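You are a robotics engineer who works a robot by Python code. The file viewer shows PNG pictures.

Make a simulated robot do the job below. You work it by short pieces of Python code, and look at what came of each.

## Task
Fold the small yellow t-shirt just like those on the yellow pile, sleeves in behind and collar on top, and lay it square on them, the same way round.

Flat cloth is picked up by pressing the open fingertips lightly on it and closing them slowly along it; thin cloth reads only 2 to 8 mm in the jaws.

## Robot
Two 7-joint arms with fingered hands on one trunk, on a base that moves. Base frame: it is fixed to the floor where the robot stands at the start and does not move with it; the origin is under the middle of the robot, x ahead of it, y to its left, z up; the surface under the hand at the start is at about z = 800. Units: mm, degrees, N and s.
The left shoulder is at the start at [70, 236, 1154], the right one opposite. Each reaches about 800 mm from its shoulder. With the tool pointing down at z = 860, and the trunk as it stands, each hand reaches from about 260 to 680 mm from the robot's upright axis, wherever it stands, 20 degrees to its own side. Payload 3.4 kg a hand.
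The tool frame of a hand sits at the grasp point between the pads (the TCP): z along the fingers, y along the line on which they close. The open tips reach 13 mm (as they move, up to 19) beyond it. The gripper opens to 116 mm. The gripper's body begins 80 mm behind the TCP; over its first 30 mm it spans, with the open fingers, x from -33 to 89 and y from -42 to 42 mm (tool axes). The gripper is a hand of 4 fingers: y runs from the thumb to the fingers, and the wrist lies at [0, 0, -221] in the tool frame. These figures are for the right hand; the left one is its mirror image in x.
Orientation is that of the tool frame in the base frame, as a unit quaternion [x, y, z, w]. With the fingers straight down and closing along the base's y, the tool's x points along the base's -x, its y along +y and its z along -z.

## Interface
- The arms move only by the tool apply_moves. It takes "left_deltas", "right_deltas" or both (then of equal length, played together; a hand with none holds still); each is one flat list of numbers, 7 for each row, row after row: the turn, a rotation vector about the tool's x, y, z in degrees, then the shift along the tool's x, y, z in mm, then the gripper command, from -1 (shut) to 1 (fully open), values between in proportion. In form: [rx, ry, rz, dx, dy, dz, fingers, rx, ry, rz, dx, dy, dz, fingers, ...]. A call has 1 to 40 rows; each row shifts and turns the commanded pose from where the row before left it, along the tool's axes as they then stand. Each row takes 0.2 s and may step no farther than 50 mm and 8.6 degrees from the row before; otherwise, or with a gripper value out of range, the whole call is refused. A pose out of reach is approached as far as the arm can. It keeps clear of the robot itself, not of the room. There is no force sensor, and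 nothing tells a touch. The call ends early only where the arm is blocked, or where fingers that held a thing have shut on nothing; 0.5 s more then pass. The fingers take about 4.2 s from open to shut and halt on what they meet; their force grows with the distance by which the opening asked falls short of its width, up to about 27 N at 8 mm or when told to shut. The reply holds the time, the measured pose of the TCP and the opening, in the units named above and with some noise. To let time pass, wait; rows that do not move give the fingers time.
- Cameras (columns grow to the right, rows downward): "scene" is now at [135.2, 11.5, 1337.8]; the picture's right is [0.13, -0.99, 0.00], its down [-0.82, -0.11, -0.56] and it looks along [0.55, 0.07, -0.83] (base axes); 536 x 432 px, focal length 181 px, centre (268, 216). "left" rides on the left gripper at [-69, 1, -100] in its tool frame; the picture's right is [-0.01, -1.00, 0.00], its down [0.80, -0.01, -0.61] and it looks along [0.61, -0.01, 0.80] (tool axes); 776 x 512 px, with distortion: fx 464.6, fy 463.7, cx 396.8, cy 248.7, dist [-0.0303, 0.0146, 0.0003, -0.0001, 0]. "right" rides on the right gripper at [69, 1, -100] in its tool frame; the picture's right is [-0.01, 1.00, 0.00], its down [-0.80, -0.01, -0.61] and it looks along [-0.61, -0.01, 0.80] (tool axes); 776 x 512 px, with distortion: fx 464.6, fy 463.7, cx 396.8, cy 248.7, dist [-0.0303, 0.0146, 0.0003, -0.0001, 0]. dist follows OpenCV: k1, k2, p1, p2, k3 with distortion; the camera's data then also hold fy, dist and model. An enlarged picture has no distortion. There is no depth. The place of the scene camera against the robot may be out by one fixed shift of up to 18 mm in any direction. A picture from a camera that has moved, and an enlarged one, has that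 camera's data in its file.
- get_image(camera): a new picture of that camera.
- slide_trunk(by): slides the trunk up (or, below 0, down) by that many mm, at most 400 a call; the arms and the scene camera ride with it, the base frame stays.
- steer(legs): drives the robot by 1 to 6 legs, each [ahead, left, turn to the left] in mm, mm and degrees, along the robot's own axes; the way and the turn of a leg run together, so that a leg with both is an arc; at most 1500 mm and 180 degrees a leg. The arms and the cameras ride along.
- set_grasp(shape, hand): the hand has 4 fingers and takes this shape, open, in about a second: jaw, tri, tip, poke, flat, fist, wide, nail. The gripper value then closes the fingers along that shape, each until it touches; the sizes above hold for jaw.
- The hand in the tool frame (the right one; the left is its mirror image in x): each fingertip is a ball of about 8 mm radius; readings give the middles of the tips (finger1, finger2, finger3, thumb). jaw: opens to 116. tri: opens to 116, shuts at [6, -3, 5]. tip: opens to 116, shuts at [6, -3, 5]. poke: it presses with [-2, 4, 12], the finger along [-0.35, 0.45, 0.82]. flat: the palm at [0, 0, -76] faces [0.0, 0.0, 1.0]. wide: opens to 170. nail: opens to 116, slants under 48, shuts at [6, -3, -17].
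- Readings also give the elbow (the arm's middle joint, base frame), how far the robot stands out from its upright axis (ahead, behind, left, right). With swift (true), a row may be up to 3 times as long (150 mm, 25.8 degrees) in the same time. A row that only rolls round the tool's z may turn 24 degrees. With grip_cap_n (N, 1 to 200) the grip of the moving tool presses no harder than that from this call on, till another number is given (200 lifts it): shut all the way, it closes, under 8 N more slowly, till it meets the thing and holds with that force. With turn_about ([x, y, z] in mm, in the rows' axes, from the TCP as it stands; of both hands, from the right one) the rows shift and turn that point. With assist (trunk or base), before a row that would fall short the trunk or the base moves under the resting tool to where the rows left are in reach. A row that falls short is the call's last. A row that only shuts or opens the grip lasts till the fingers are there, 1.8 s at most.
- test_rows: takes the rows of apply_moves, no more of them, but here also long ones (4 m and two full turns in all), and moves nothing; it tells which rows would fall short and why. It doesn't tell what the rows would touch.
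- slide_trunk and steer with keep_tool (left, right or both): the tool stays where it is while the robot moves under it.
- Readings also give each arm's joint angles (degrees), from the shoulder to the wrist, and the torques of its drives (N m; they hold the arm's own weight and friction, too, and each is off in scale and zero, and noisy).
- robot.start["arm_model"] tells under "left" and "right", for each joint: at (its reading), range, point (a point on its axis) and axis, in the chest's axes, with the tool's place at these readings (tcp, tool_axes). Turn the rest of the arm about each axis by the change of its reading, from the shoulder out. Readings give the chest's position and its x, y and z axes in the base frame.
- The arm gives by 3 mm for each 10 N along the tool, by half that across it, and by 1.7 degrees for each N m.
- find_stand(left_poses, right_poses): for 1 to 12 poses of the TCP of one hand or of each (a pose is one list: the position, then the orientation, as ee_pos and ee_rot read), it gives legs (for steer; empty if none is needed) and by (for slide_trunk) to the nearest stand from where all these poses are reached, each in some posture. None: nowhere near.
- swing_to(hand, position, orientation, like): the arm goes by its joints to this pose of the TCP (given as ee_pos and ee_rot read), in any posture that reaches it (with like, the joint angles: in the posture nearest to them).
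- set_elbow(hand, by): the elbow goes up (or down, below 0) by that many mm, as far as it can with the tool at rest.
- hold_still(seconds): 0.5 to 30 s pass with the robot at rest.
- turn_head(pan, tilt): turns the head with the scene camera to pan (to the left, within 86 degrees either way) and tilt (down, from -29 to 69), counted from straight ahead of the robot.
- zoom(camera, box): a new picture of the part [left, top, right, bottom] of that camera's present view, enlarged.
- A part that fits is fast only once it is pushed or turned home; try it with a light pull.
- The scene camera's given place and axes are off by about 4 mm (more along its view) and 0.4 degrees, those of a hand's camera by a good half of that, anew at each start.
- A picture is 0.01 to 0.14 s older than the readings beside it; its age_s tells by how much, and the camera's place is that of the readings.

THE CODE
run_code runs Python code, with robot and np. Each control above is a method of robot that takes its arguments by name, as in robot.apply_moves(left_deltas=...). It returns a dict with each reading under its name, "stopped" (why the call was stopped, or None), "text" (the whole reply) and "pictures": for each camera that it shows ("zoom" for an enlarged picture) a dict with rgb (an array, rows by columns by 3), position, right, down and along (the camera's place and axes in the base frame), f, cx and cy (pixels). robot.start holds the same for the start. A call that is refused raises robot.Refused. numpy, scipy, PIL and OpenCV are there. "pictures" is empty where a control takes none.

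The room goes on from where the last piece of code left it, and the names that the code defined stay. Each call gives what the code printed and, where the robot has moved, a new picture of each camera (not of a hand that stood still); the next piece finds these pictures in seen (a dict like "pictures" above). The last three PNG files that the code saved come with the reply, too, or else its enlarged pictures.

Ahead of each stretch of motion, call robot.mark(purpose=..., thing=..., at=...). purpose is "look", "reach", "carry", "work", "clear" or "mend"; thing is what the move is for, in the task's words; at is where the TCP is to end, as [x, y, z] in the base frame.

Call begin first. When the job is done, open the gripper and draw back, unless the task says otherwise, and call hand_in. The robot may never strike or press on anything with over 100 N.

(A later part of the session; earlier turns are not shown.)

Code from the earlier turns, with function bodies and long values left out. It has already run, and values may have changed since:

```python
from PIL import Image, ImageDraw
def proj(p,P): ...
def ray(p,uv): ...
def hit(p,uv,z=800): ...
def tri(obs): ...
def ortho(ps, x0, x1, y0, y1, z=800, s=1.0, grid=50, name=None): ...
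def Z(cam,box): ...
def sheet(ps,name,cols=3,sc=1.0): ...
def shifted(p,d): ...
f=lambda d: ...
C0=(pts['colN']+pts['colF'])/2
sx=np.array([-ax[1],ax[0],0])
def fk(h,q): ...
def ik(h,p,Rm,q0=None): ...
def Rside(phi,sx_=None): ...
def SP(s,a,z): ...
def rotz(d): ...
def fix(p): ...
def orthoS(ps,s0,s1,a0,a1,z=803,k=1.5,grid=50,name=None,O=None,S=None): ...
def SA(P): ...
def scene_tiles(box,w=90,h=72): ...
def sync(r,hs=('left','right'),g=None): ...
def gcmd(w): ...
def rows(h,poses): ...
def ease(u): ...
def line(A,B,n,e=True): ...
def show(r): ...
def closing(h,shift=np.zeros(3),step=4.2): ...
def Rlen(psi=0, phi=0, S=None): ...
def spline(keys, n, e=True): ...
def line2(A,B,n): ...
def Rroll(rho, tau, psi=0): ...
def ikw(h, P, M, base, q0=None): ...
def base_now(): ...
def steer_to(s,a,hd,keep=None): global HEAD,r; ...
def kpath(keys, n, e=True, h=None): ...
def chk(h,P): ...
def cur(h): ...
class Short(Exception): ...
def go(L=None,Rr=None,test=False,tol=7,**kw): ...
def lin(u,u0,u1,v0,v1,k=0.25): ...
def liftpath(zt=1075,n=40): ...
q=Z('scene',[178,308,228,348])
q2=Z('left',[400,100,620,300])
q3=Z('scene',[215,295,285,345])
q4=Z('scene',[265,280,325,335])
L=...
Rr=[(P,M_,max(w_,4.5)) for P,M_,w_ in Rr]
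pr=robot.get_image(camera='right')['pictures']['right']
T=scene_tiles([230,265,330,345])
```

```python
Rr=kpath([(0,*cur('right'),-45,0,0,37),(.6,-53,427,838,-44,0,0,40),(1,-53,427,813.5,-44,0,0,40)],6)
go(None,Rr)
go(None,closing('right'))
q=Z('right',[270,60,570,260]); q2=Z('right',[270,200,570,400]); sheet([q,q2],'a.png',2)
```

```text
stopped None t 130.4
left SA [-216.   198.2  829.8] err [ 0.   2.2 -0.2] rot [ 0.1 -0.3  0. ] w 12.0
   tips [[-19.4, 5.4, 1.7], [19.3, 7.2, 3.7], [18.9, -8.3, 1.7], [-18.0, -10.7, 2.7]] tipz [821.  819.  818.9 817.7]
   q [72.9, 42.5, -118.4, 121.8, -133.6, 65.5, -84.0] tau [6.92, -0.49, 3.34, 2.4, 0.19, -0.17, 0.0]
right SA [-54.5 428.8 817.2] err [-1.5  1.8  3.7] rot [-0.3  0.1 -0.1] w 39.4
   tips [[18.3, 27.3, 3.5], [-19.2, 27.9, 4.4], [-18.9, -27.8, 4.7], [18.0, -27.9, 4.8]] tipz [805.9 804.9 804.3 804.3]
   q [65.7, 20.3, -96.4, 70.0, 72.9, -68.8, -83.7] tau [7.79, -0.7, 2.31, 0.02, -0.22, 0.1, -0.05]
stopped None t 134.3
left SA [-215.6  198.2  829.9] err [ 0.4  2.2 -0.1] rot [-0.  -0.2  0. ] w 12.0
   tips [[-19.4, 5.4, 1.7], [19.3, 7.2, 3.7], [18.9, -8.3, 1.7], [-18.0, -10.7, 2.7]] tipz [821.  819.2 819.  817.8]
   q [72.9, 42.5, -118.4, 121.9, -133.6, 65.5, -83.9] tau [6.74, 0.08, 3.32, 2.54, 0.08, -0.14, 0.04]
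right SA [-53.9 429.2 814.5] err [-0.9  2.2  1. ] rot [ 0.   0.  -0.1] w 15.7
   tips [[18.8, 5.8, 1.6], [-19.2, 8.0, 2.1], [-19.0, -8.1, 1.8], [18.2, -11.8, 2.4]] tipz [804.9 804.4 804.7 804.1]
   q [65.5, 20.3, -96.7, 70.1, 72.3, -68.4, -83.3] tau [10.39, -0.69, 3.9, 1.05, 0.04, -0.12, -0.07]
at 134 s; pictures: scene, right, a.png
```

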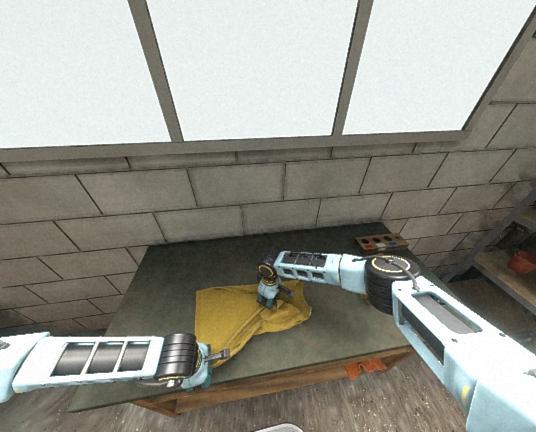

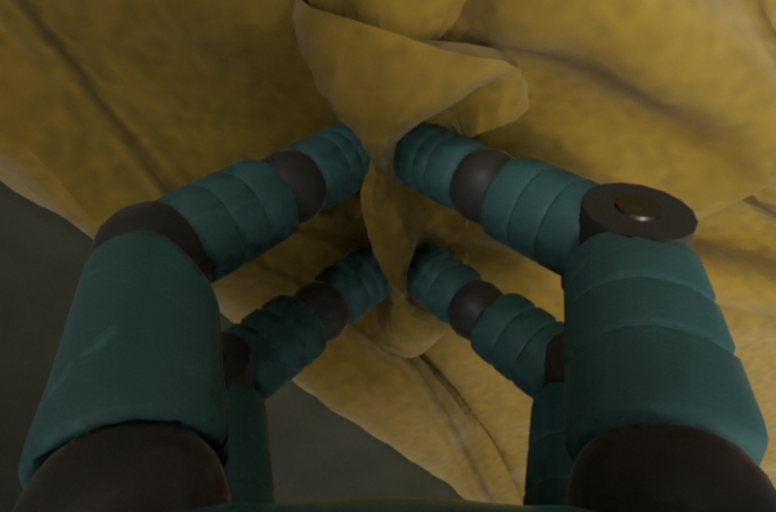

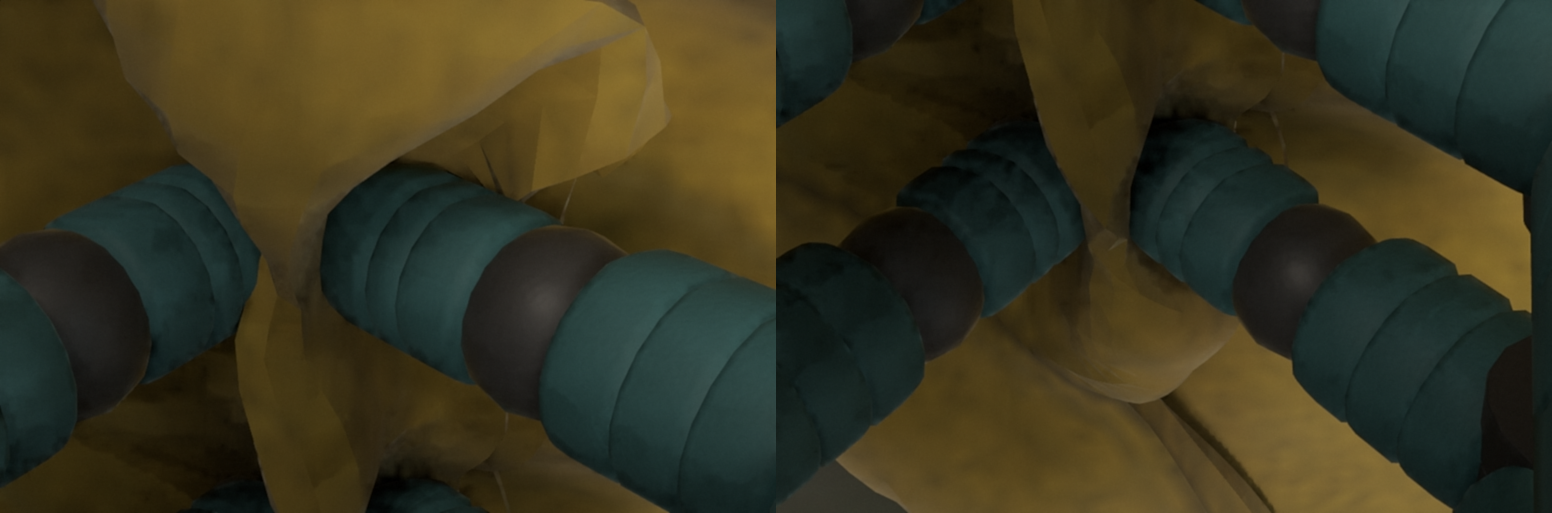

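```python
robot.mark(purpose='work',thing='small yellow t-shirt, open the far sleeve',at=list(SP(70,449,895)))
Rr=kpath([(0,*cur('right'),-44,0,0,0),(.3,-42,432,858,-38,0,0,0),(.65,15,443,897,-20,3,0,0),(1,72,449,895,0,8,0,0)],20)
L=kpath([(0,*cur('left'),-180,8,0,0),(.3,-178,190,826,-180,2,0,0),(.36,-178,190,826,-180,2,0,0),(.66,-176,190,826,-180,2,0,30),(1,-185,225,900,-180,2,0,38)],20,e=False)
L=[(P,M_,(0 if w_<2 else max(w_,4.5))) for P,M_,w_ in L]
go(L,Rr)
T=scene_tiles([170,255,340,380]); orthoS(T,-260,160,80,630,z=808,k=1.8,name='b.png')
```

```text
stopped None t 139.0
left SA [-184.5  226.6  900.1] err [0.5 1.6 0.1] rot [0.1 0.2 0.2] w 37.3
   tips [[-18.9, 26.2, 4.9], [19.0, 26.1, 4.8], [19.2, -26.8, 5.0], [-18.5, -26.6, 4.8]] tipz [888.  888.3 886.3 886.3]
   q [82.5, 38.6, -110.8, 119.2, -110.6, 71.1, -92.8] tau [8.6, -0.99, 4.48, 1.61, 0.17, -0.12, 0.0]
right SA [ 71.  451.4 894.4] err [-1.   2.4 -0.6] rot [0.3 0.  0.1] w 15.2
   tips [[18.8, 5.8, 1.6], [-19.2, 8.0, 2.1], [-18.9, -8.2, 2.4], [18.4, -11.0, 2.6]] tipz [884.  883.2 885.2 885.4]
   q [73.9, 10.9, -91.3, 45.3, 76.5, -68.9, -144.5] tau [14.57, -1.18, 4.08, 0.26, -0.18, 0.07, -0.08]
at 140 s; pictures: scene, right, left, b.png
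```

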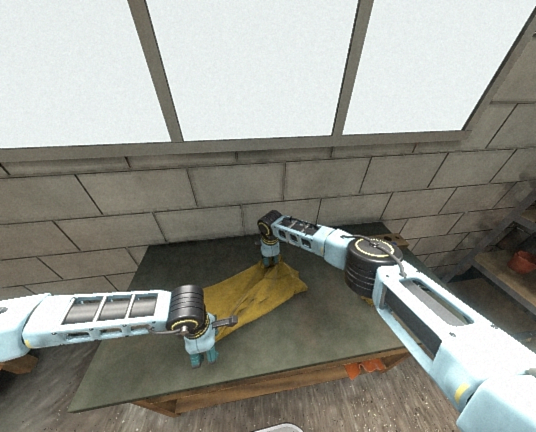

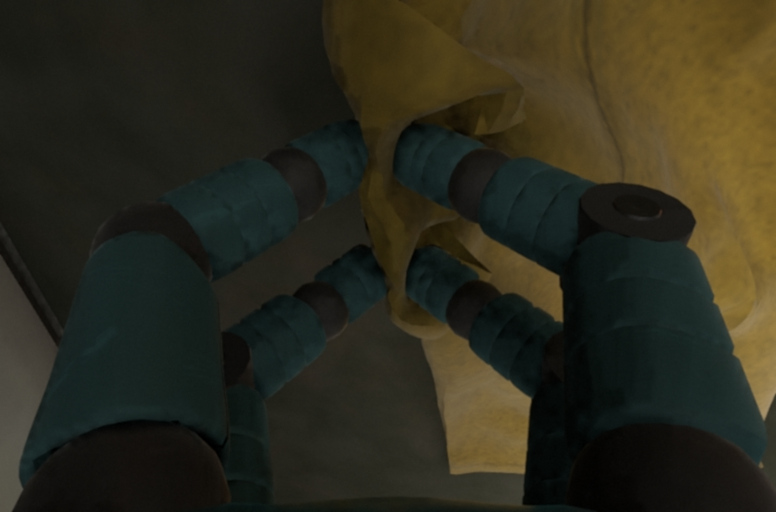

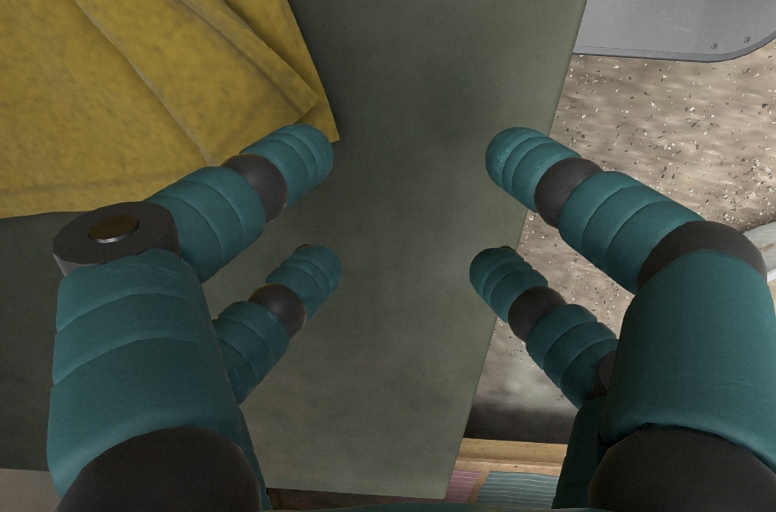

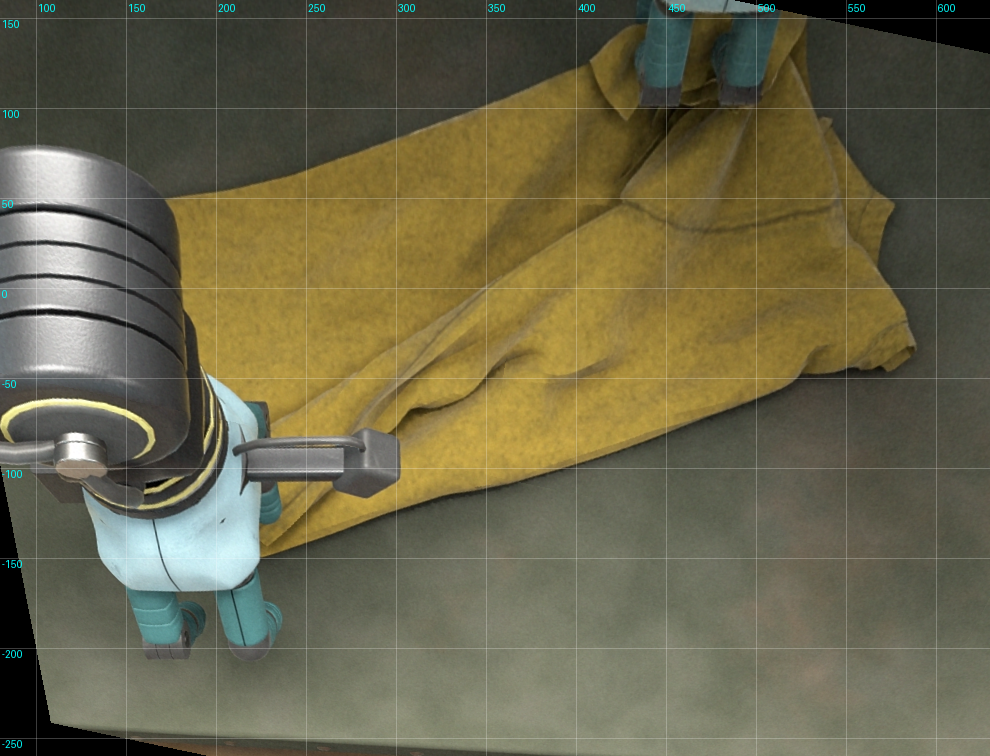

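```python
robot.mark(purpose='mend',thing='small yellow t-shirt, set down the two sleeves caught together',at=list(SP(80,449,824)))
Rr=kpath([(0,*cur('right'),0,8,0,0),(.28,82,449,826,0,9,0,0),(.33,82,449,824,0,9,0,0),(.62,82,449,826,0,9,0,34),(.8,66,452,875,0,6,0,40),(1,22,465,890,0,0,0,40)],22,e=False)
Rr=[(P,M_,(0 if w_<2 else max(w_,4.5))) for P,M_,w_ in Rr]
go(None,Rr)
pr=robot.get_image(camera='right')['pictures']['right']; orthoS([pr],-120,160,300,560,z=812,k=3,grid=20,name='a.png')
T=scene_tiles([220,240,330,335]); orthoS(T,-140,180,280,630,z=812,k=2.6,grid=20,name='b.png')
```

```text
right hand would fall short: row 5, 7 (row 5: the arm is stretched; short by 8.0 mm and 0.0 degrees; another posture of the arm reaches the last pose; with assist the robot looks for a place from which the rows are in reach)
right fingertips at the last pose, as now bent (base frame): [[702.0, -175.0, 889.0], [688.0, -140.0, 888.0], [704.0, -134.0, 888.0], [718.0, -170.0, 888.0]]
Traceback (most recent call last):
  File "code50", line 5, in <module>
    go(None,Rr)
    ~~^^^^^^^^^
  File "code35", line 14, in go
    raise Short('not moved')
Short: not moved
at 141 s; pictures: scene
```

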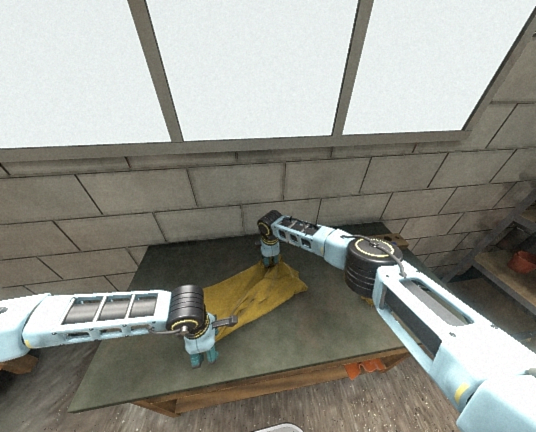

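```python
r=robot.slide_trunk(by=-150,keep_tool='both'); show(r); sync(r)
Rr=kpath([(0,*cur('right'),0,8,0,0),(.28,82,449,826,0,9,0,0),(.33,82,449,824,0,9,0,0),(.62,82,449,826,0,9,0,34),(.8,66,452,875,0,6,0,40),(1,22,465,890,0,0,0,40)],22,e=False)
Rr=[(P,M_,(0 if w_<2 else max(w_,4.5))) for P,M_,w_ in Rr]
go(None,Rr)
pr=robot.get_image(camera='right')['pictures']['right']; orthoS([pr],-120,160,300,560,z=812,k=3,grid=20,name='a.png')
T=scene_tiles([220,215,345,320]); orthoS(T,-140,180,280,630,z=812,k=2.6,grid=20,name='b.png')
```

```text
stopped None t 145.1
left SA [-184.6  226.9  900.2] err [0.4 1.9 0.2] rot [ 0.  -0.   0.2] w 37.3
   tips [[-18.9, 26.2, 4.9], [19.0, 26.1, 4.8], [19.2, -26.8, 5.0], [-18.5, -26.6, 4.8]] tipz [888.2 888.3 886.3 886.5]
   q [98.1, 43.3, -97.4, 127.3, -88.6, 84.8, -94.6] tau [7.77, -0.33, 4.41, -0.07, 0.1, -0.12, 0.0]
right SA [ 71.2 451.2 895.7] err [-0.8  2.2  0.7] rot [0.3 0.  0.2] w 15.0
   tips [[18.8, 5.8, 1.6], [-19.2, 8.0, 2.1], [-18.9, -8.2, 2.4], [18.4, -11.0, 2.6]] tipz [885.3 884.5 886.5 886.7]
   q [89.0, 17.0, -88.9, 57.9, 83.4, -83.6, -140.4] tau [14.09, 0.27, 5.05, 0.37, -0.19, 0.04, -0.03]
stopped None t 151.3
left SA [-184.7  226.8  899.8] err [-0.1 -0.1 -0.4] rot [0. 0. 0.] w 37.3
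   tips [[-18.9, 26.2, 4.9], [19.0, 26.1, 4.8], [19.2, -26.8, 5.0], [-18.5, -26.6, 4.8]] tipz [887.8 887.9 885.9 886.1]
   q [98.1, 43.3, -97.5, 127.3, -88.6, 84.8, -94.6] tau [8.13, -1.28, 4.52, -0.28, 0.1, -0.19, 0.06]
right SA [ 21.4 466.1 889.7] err [-0.6  1.1 -0.3] rot [-0.2 -0.  -0.3] w 38.6
   tips [[19.7, 28.9, 4.6], [-18.7, 28.0, 5.0], [-19.3, -27.3, 4.3], [18.9, -28.2, 4.5]] tipz [877.2 876.8 877.3 877.1]
   q [87.8, 22.9, -87.7, 66.9, 87.5, -90.5, -138.1] tau [13.4, -0.81, 5.69, 0.03, 0.03, -0.21, -0.05]
at 151 s; pictures: scene, right, a.png, b.png
```

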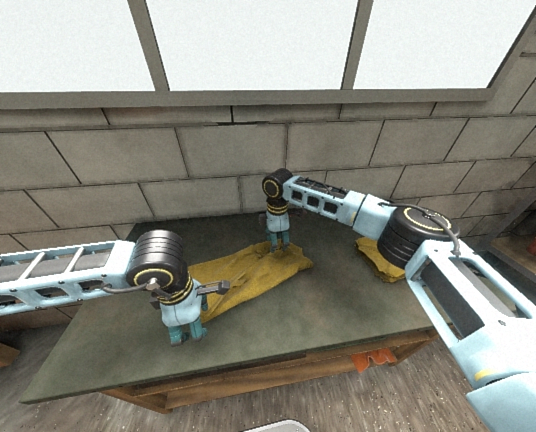

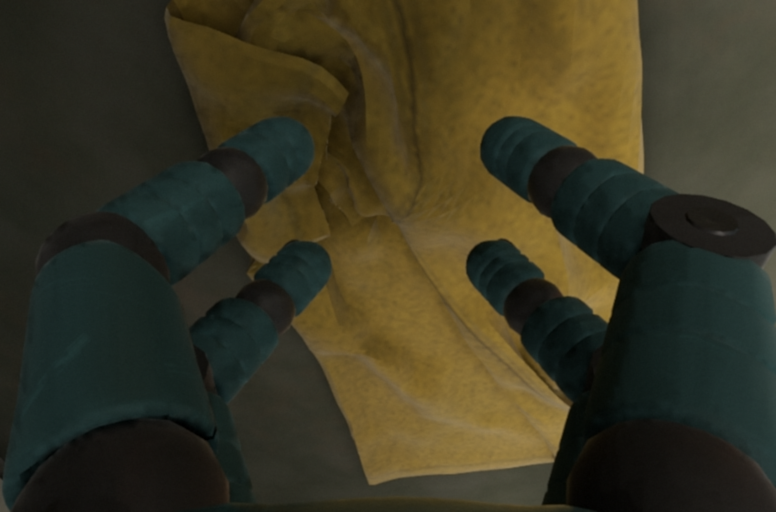

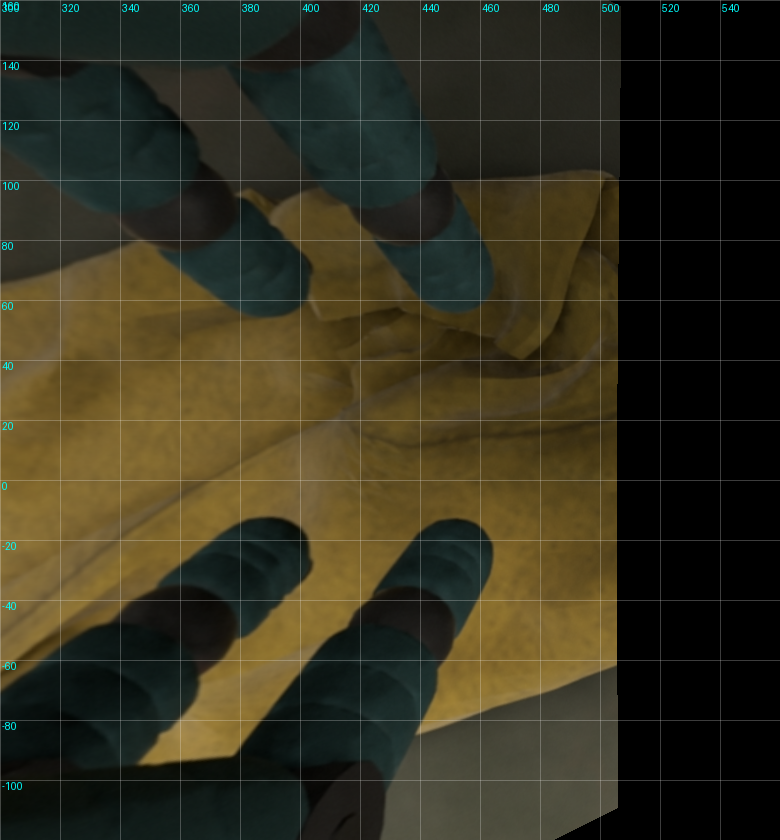

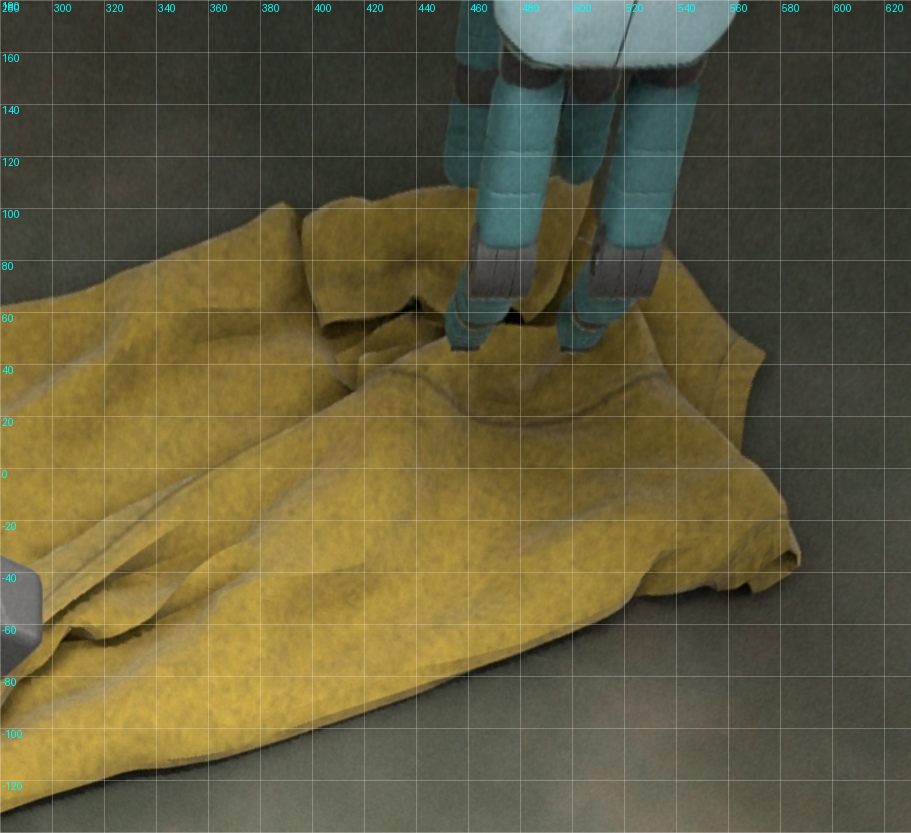

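```python
robot.mark(purpose='reach',thing='small yellow t-shirt, near fold line at the chest',at=list(SP(-32,462,813)))
Rr=kpath([(0,*cur('right'),0,0,0,40),(.65,-31,462,845,18,0,0,44),(1,-31,462,813.5,18,0,0,44)],8)
go(None,Rr)
robot.mark(purpose='work',thing='small yellow t-shirt, set the near fold at the chest',at=list(SP(-173,480,826)))
go(None,closing('right'))
Rr=kpath([(0,*cur('right'),18,0,0,0),(.3,-58,466,848,16,0,0,0),(.7,-128,475,842,11,4,0,0),(1,-172,480,826,7,10,0,0)],12)
go(None,Rr)
T=scene_tiles([170,235,345,345]); orthoS(T,-260,160,80,630,z=808,k=1.8,name='b.png')
```

```text
stopped None t 153.6
left SA [-185.2  226.6  899.9] err [-0.5 -0.3 -0.3] rot [0. 0. 0.] w 37.3
   tips [[-18.9, 26.2, 4.9], [19.0, 26.1, 4.8], [19.2, -26.8, 5.0], [-18.5, -26.6, 4.8]] tipz [887.9 888.  886.  886.2]
   q [98.1, 43.3, -97.4, 127.2, -88.5, 84.8, -94.7] tau [7.72, -1.35, 4.62, -0.46, 0.14, -0.19, 0.03]
right SA [-31.8 462.4 816.5] err [-0.8  0.4  3. ] rot [-0.1 -0.1 -0.2] w 42.6
   tips [[18.9, 29.7, 5.7], [-19.2, 29.9, 4.5], [-17.9, -29.0, 4.9], [19.7, -28.9, 5.4]] tipz [802.8 804.1 803.6 803. ]
   q [81.5, 30.4, -92.3, 83.4, 83.4, -82.4, -146.5] tau [8.7, 0.2, 3.64, 0.42, -0.13, -0.01, -0.13]
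stopped None t 157.4
left SA [-184.8  226.8  899.9] err [-0.2 -0.2 -0.3] rot [0. 0. 0.] w 37.3
   tips [[-18.9, 26.2, 4.9], [19.0, 26.1, 4.8], [19.2, -26.8, 5.0], [-18.5, -26.6, 4.8]] tipz [887.9 888.  886.  886.2]
   q [98.2, 43.3, -97.4, 127.3, -88.5, 84.9, -94.7] tau [7.98, -0.75, 4.57, -0.33, 0.09, -0.19, 0.05]
right SA [-31.7 462.7 814.6] err [-0.7  0.7  1.1] rot [-0.1 -0.1 -0.4] w 15.4
   tips [[18.7, 8.7, 1.4], [-19.1, 10.2, 2.1], [-18.3, -9.2, 2.1], [18.3, -9.9, 3.3]] tipz [805.2 804.5 804.5 803.3]
   q [81.4, 30.4, -92.4, 83.3, 83.4, -82.4, -146.7] tau [10.36, -0.17, 4.32, 0.57, 0.23, -0.35, -0.03]
stopped None t 160.3
left SA [-184.7  227.1  899.9] err [-0.1  0.2 -0.3] rot [0. 0. 0.] w 37.3
   tips [[-18.9, 26.2, 4.9], [19.0, 26.1, 4.8], [19.2, -26.8, 5.0], [-18.5, -26.6, 4.8]] tipz [887.9 888.  886.  886.2]
   q [98.1, 43.3, -97.4, 127.2, -88.5, 84.8, -94.7] tau [8.01, -1.26, 4.47, -0.25, 0.12, -0.19, 0.05]
right SA [-173.2  481.   826.3] err [-1.2  1.   0.3] rot [-0.5 -0.2 -0. ] w 15.0
   tips [[18.7, 8.7, 1.4], [-19.0, 7.9, 2.0], [-18.3, -9.2, 2.1], [18.3, -9.9, 3.3]] tipz [815.8 814.7 817.4 817. ]
   q [80.2, 53.2, -95.5, 130.6, 67.4, -81.5, -109.3] tau [7.9, 0.66, 4.94, 1.41, -0.11, -0.11, 0.04]
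at 161 s; pictures: scene, right, b.png
```

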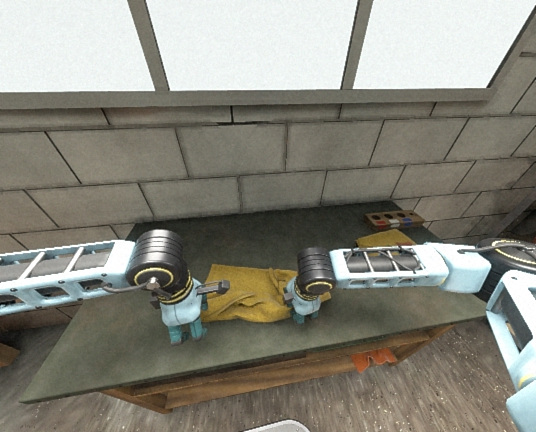

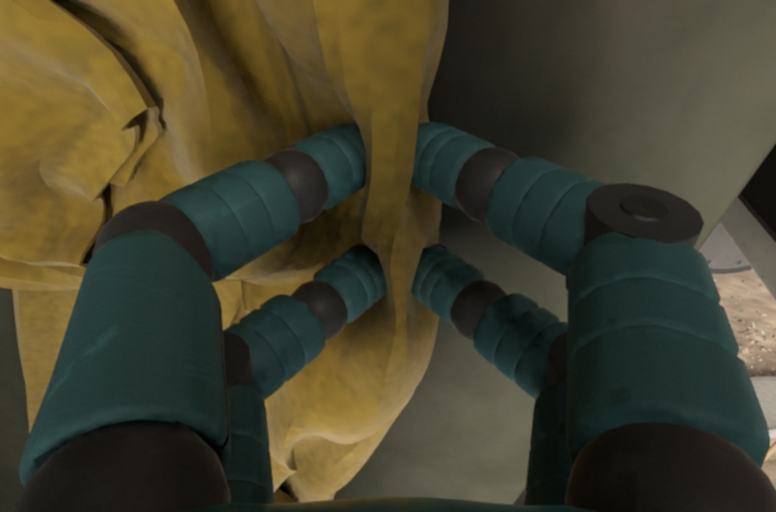

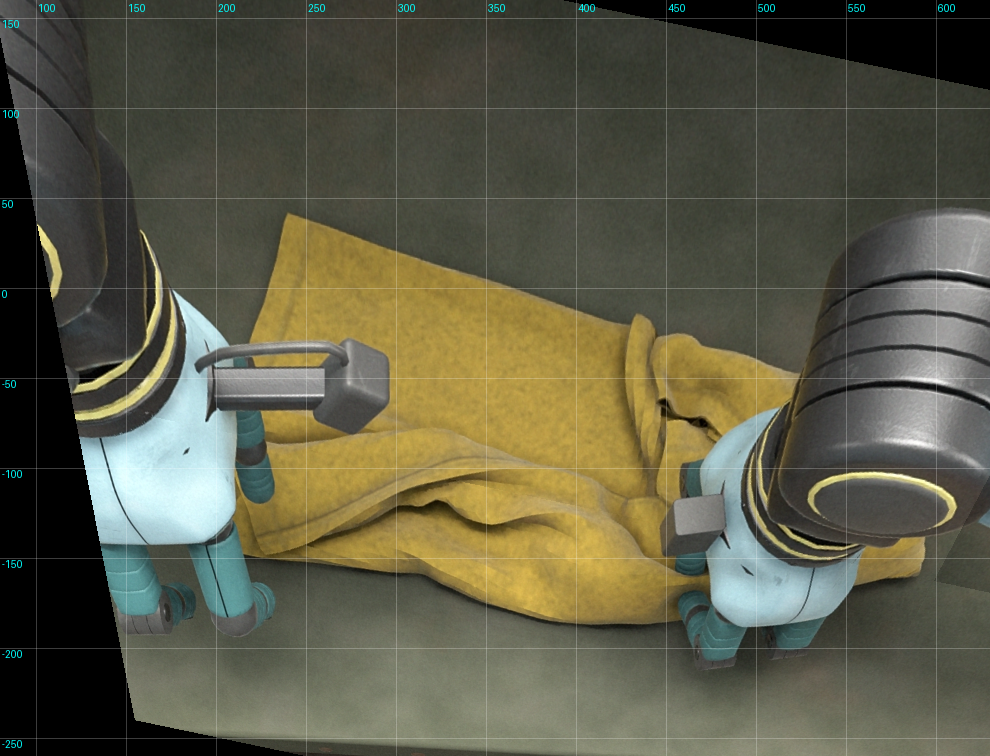

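```python
q=Z('right',[0,0,380,250]); q2=Z('right',[0,220,450,512]); q3=Z('scene',[260,255,335,330]); q4=Z('left',[0,0,420,280]); sheet([q,q2,q3,q4],'a.png',2)
pl=robot.get_image(camera='left')['pictures']['left']; orthoS([pl],-200,60,120,300,z=806,k=3.2,grid=20,name='c.png')
```

```text
at 161 s; pictures: a.png, c.png
```

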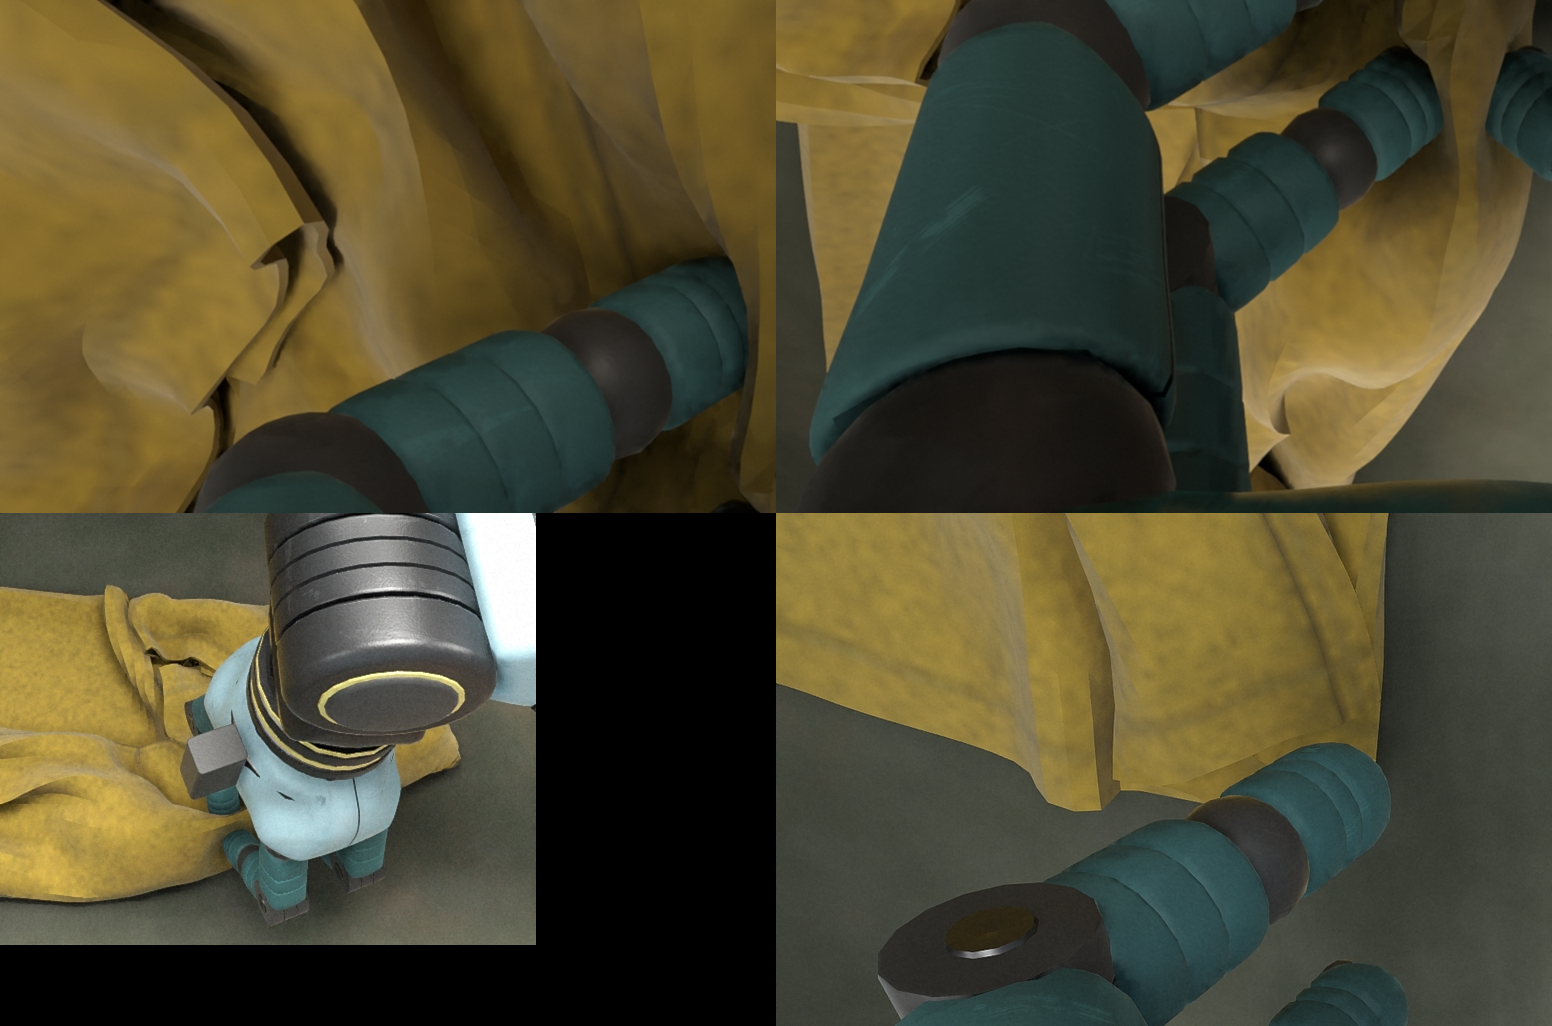

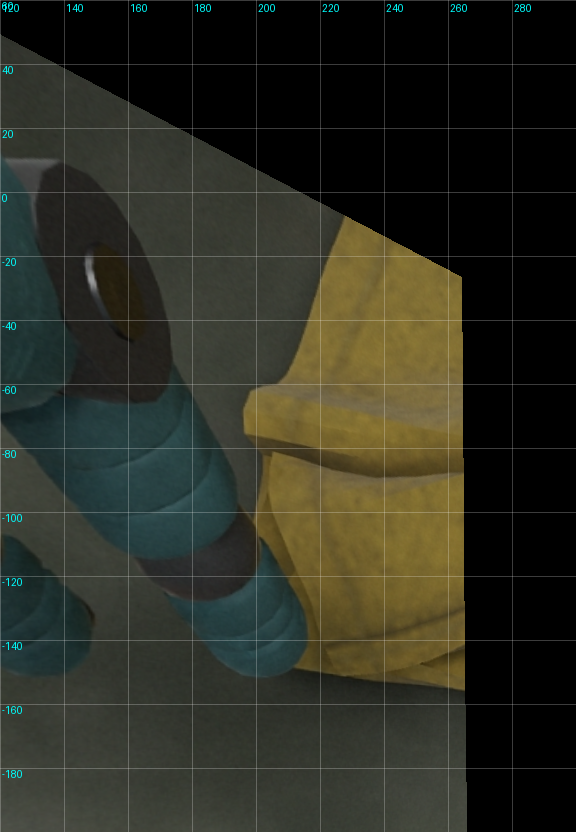

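```python
robot.mark(purpose='reach',thing='small yellow t-shirt, near side seam at the hem',at=list(SP(-119,241,813)))
L=kpath([(0,*cur('left'),-180,0,0,38),(.65,-119,240,845,-171,0,0,33),(1,-119,240,813,-171,0,0,33)],9)
go(L,None)
robot.mark(purpose='work',thing='small yellow t-shirt, pinch the near hem corner',at=list(SP(-119,241,813)))
go(closing('left'),None)
q=Z('left',[270,60,570,260]); q2=Z('left',[270,200,570,400]); sheet([q,q2],'a.png',2)
```

```text
stopped None t 163.0
left SA [-119.1  240.7  817.2] err [-0.1  0.7  4.2] rot [-0.1 -0.4 -0. ] w 33.9
   tips [[-19.2, 23.4, 4.9], [19.1, 24.9, 4.2], [18.6, -25.8, 3.8], [-17.4, -24.3, 4.2]] tipz [804.5 804.9 805.3 805.1]
   q [88.2, 35.0, -102.3, 107.0, -95.5, 77.3, -96.4] tau [5.61, -0.15, 1.9, 0.14, -0.13, -0.27, 0.03]
right SA [-172.9  481.3  826.5] err [-0.9  1.3  0.5] rot [-0.1 -0.  -0.1] w 15.0
   tips [[18.7, 8.7, 1.4], [-19.0, 7.9, 2.0], [-18.3, -9.2, 2.1], [18.3, -9.9, 3.3]] tipz [816.  814.8 817.6 817.3]
   q [80.1, 53.2, -95.6, 130.6, 66.9, -81.5, -109.2] tau [7.77, -0.09, 4.96, 0.68, -0.1, -0.12, -0.02]
stopped None t 165.3
left SA [-120.4  240.9  815.9] err [-1.4  0.9  2.9] rot [-0.  -0.3  0.1] w 15.2
   tips [[-19.1, 6.0, 0.9], [19.4, 7.9, 1.8], [19.3, -9.5, 1.7], [-18.1, -12.7, 2.0]] tipz [807.1 806.  806.1 806. ]
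   q [88.1, 35.0, -102.4, 107.1, -95.6, 77.2, -96.4] tau [8.08, 0.31, 2.92, -1.23, -0.9, -0.2, 0.11]
right SA [-173.   481.4  826.6] err [-1.   1.4  0.6] rot [-0.1 -0.  -0.1] w 15.0
   tips [[18.7, 8.7, 1.4], [-19.0, 7.9, 2.0], [-18.3, -9.2, 2.1], [18.3, -9.9, 3.3]] tipz [816.1 814.9 817.7 817.4]
   q [80.2, 53.2, -95.6, 130.6, 66.9, -81.5, -109.3] tau [8.29, 0.45, 5.21, 1.13, -0.11, -0.21, 0.02]
at 166 s; pictures: scene, left, a.png
```

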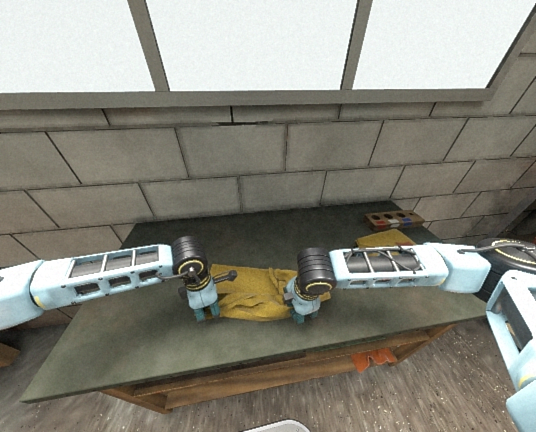

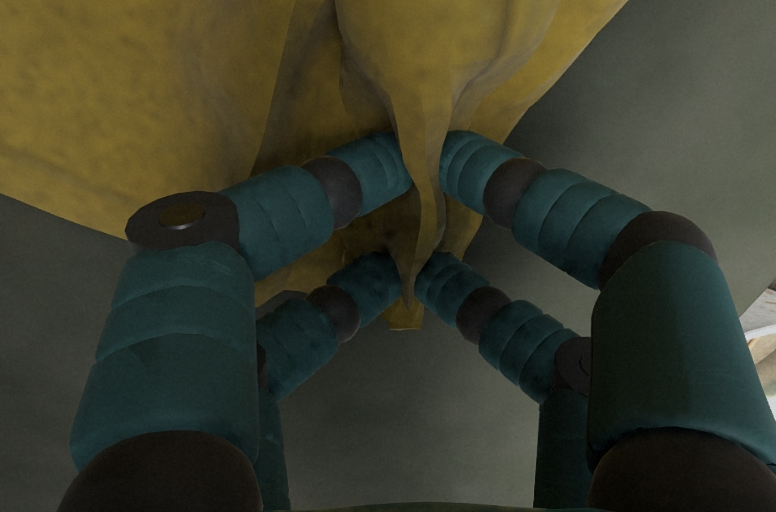

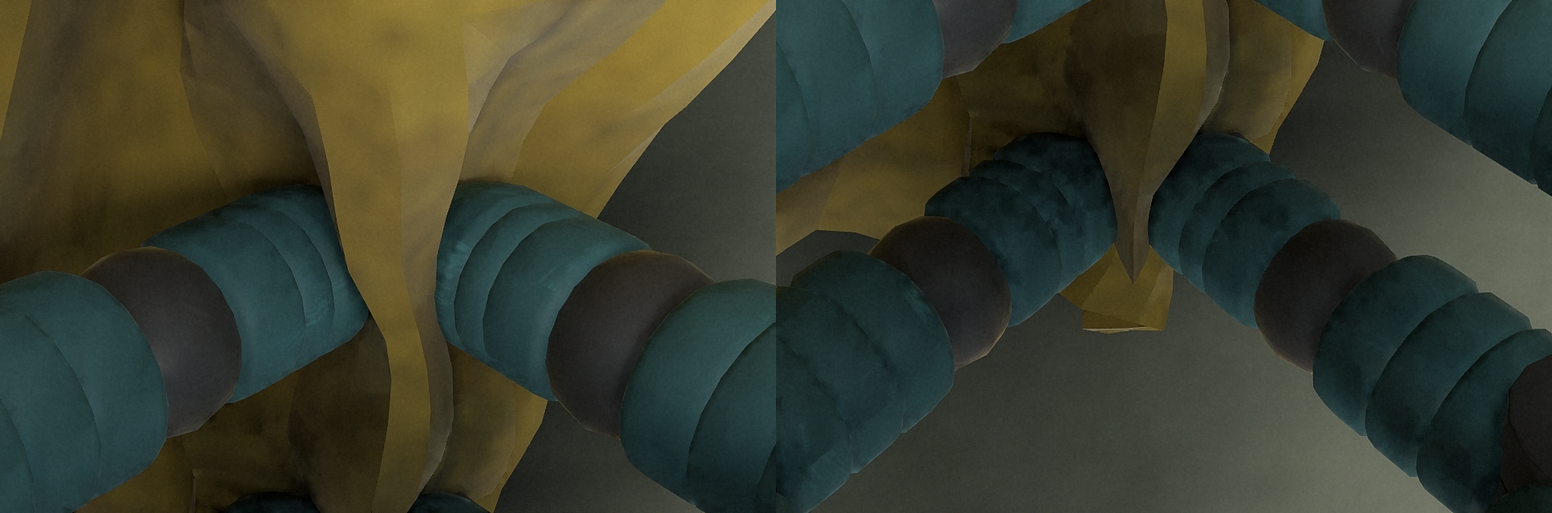

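```python
robot.mark(purpose='work',thing='small yellow t-shirt, hang it by the near side to let the pleats fall out',at=list(SP(60,485,1150)))
L=kpath([(0,*cur('left'),-171,0,0,0),(.35,-85,226,905,-176,8,0,0),(1,50,212,1020,-180,25,0,0)],14)
Rr=kpath([(0,*cur('right'),7,10,0,0),(.35,-115,483,890,4,14,0,0),(1,50,485,985,0,25,0,0)],14)
go(L,Rr)
r=robot.slide_trunk(by=165); sync(r); show(r)
q=Z('scene',[185,185,345,315]); Image.fromarray(q['rgb']).resize((1072,864),Image.LANCZOS).save('b.png')
```

```text
stopped None t 169.8
left SA [  50.5  211.4 1020.1] err [ 0.5 -0.6  0.1] rot [ 0.2  0.2 -0.2] w 14.6
   tips [[-19.1, 6.0, 0.9], [19.4, 7.9, 1.8], [19.1, -8.4, 2.7], [-19.0, -11.0, 1.8]] tipz [1013.8 1013.8 1006.2 1005.8]
   q [107.0, 32.6, -94.5, 88.3, -97.1, 81.8, -121.6] tau [12.0, 0.35, 4.52, -1.75, -0.65, 0.1, 0.06]
right SA [ 50.2 484.9 985.1] err [ 0.2 -0.1  0.1] rot [-0.4 -0.2 -0.2] w 14.9
   tips [[18.7, 8.7, 1.4], [-19.0, 7.9, 2.0], [-18.7, -9.5, 1.9], [18.3, -9.9, 3.3]] tipz [972.2 972.  979.4 978.2]
   q [95.3, 35.8, -85.1, 89.1, 74.9, -82.5, -128.3] tau [13.03, 1.44, 6.0, -0.93, -0.73, -0.39, 0.04]
stopped None t 172.6
left SA [  51.2  211.5 1185. ] err [0. 0. 0.] rot [0. 0. 0.] w 14.6
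   tips [[-19.1, 6.0, 0.9], [19.2, 6.7, 1.4], [19.1, -8.4, 2.7], [-19.0, -11.0, 1.8]] tipz [1178.7 1178.6 1171.  1170.7]
   q [106.6, 32.7, -94.0, 88.5, -97.5, 82.0, -121.6] tau [12.1, 0.52, 5.01, -1.47, -0.55, 0.24, 0.07]
right SA [  51.2  485.1 1149.4] err [0. 0. 0.] rot [0. 0. 0.] w 14.9
   tips [[18.7, 8.7, 1.4], [-19.0, 7.9, 2.0], [-18.7, -9.5, 1.9], [18.3, -9.9, 3.3]] tipz [1136.5 1136.3 1143.6 1142.5]
   q [94.7, 35.8, -84.4, 89.2, 74.3, -82.8, -128.4] tau [13.04, 0.96, 6.06, -0.99, -0.63, -0.49, 0.02]
at 173 s; pictures: scene, right, left, b.png
```

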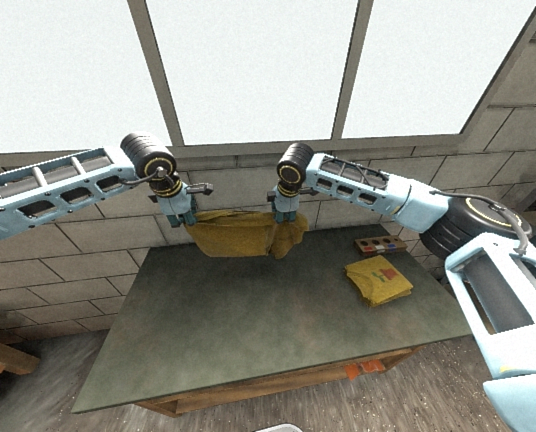

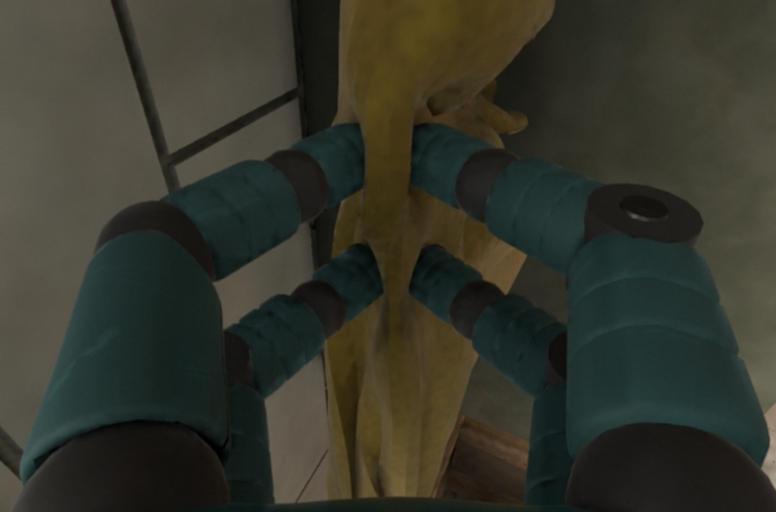

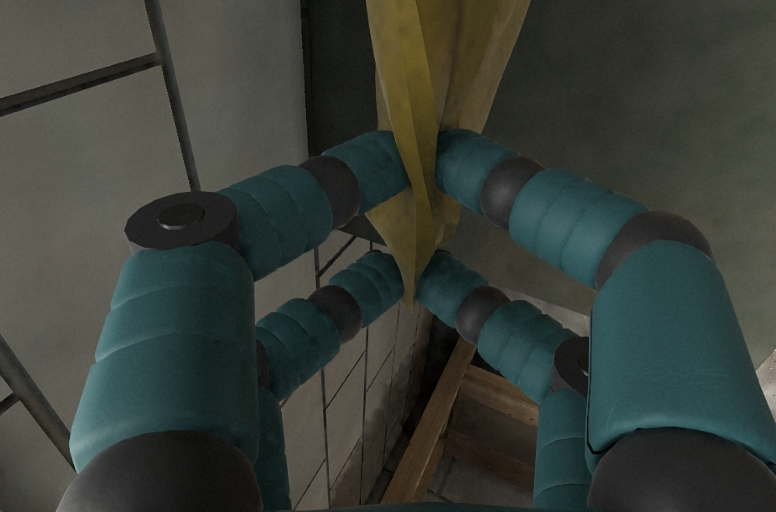

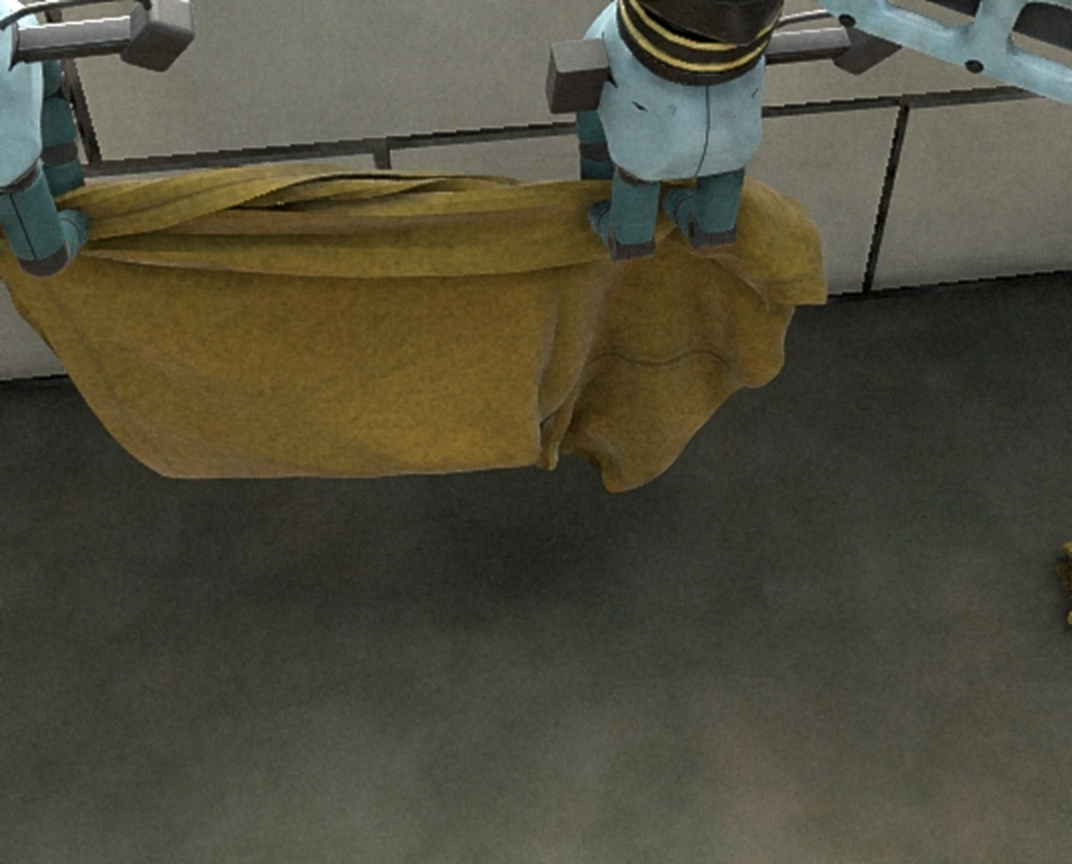

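```python
def hitS(p,uv,s):
    d=ray(p,uv); t=(s-(p['position']-C0)@sx)/(d@sx); return SA(p['position']+t*d)
qf=fix(q)
for nm,uv in (('hem low',(165,475)),('mid',(400,476)),('pit',(545,467)),('sleeve',(620,491)),('sh',(765,385)),('col',(826,300))):
    print(nm,[hitS(qf,np.array(uv)/2,s) for s in (30,60,90)])
q1=Z('right',[330,0,600,180]); q2=Z('right',[280,250,560,512]); q3=Z('scene',[255,200,320,265]); q4=Z('scene',[178,200,250,265]); sheet([q1,q2,q3,q4],'a.png',2)
```

```text
hem low [array([  30. ,  239.6, 1029.3]), array([ 60. , 231.7, 995.4]), array([ 90. , 223.9, 961.5])]
mid [array([ 30. , 353.4, 999.9]), array([ 60. , 353.7, 963.9]), array([ 90. , 354. , 927.9])]
pit [array([ 30. , 430.8, 987.9]), array([ 60. , 436.7, 951. ]), array([ 90. , 442.6, 914.1])]
sleeve [array([ 30. , 473.7, 956.6]), array([ 60. , 482.7, 917.5]), array([ 90. , 491.7, 878.3])]
sh [array([  30. ,  551.8, 1025.5]), array([ 60. , 566.3, 991.3]), array([ 90. , 580.9, 957.1])]
col [array([  30. ,  578.2, 1082.4]), array([  60. ,  594.7, 1052.3]), array([  90. ,  611.1, 1022.2])]
at 174 s; pictures: a.png
```

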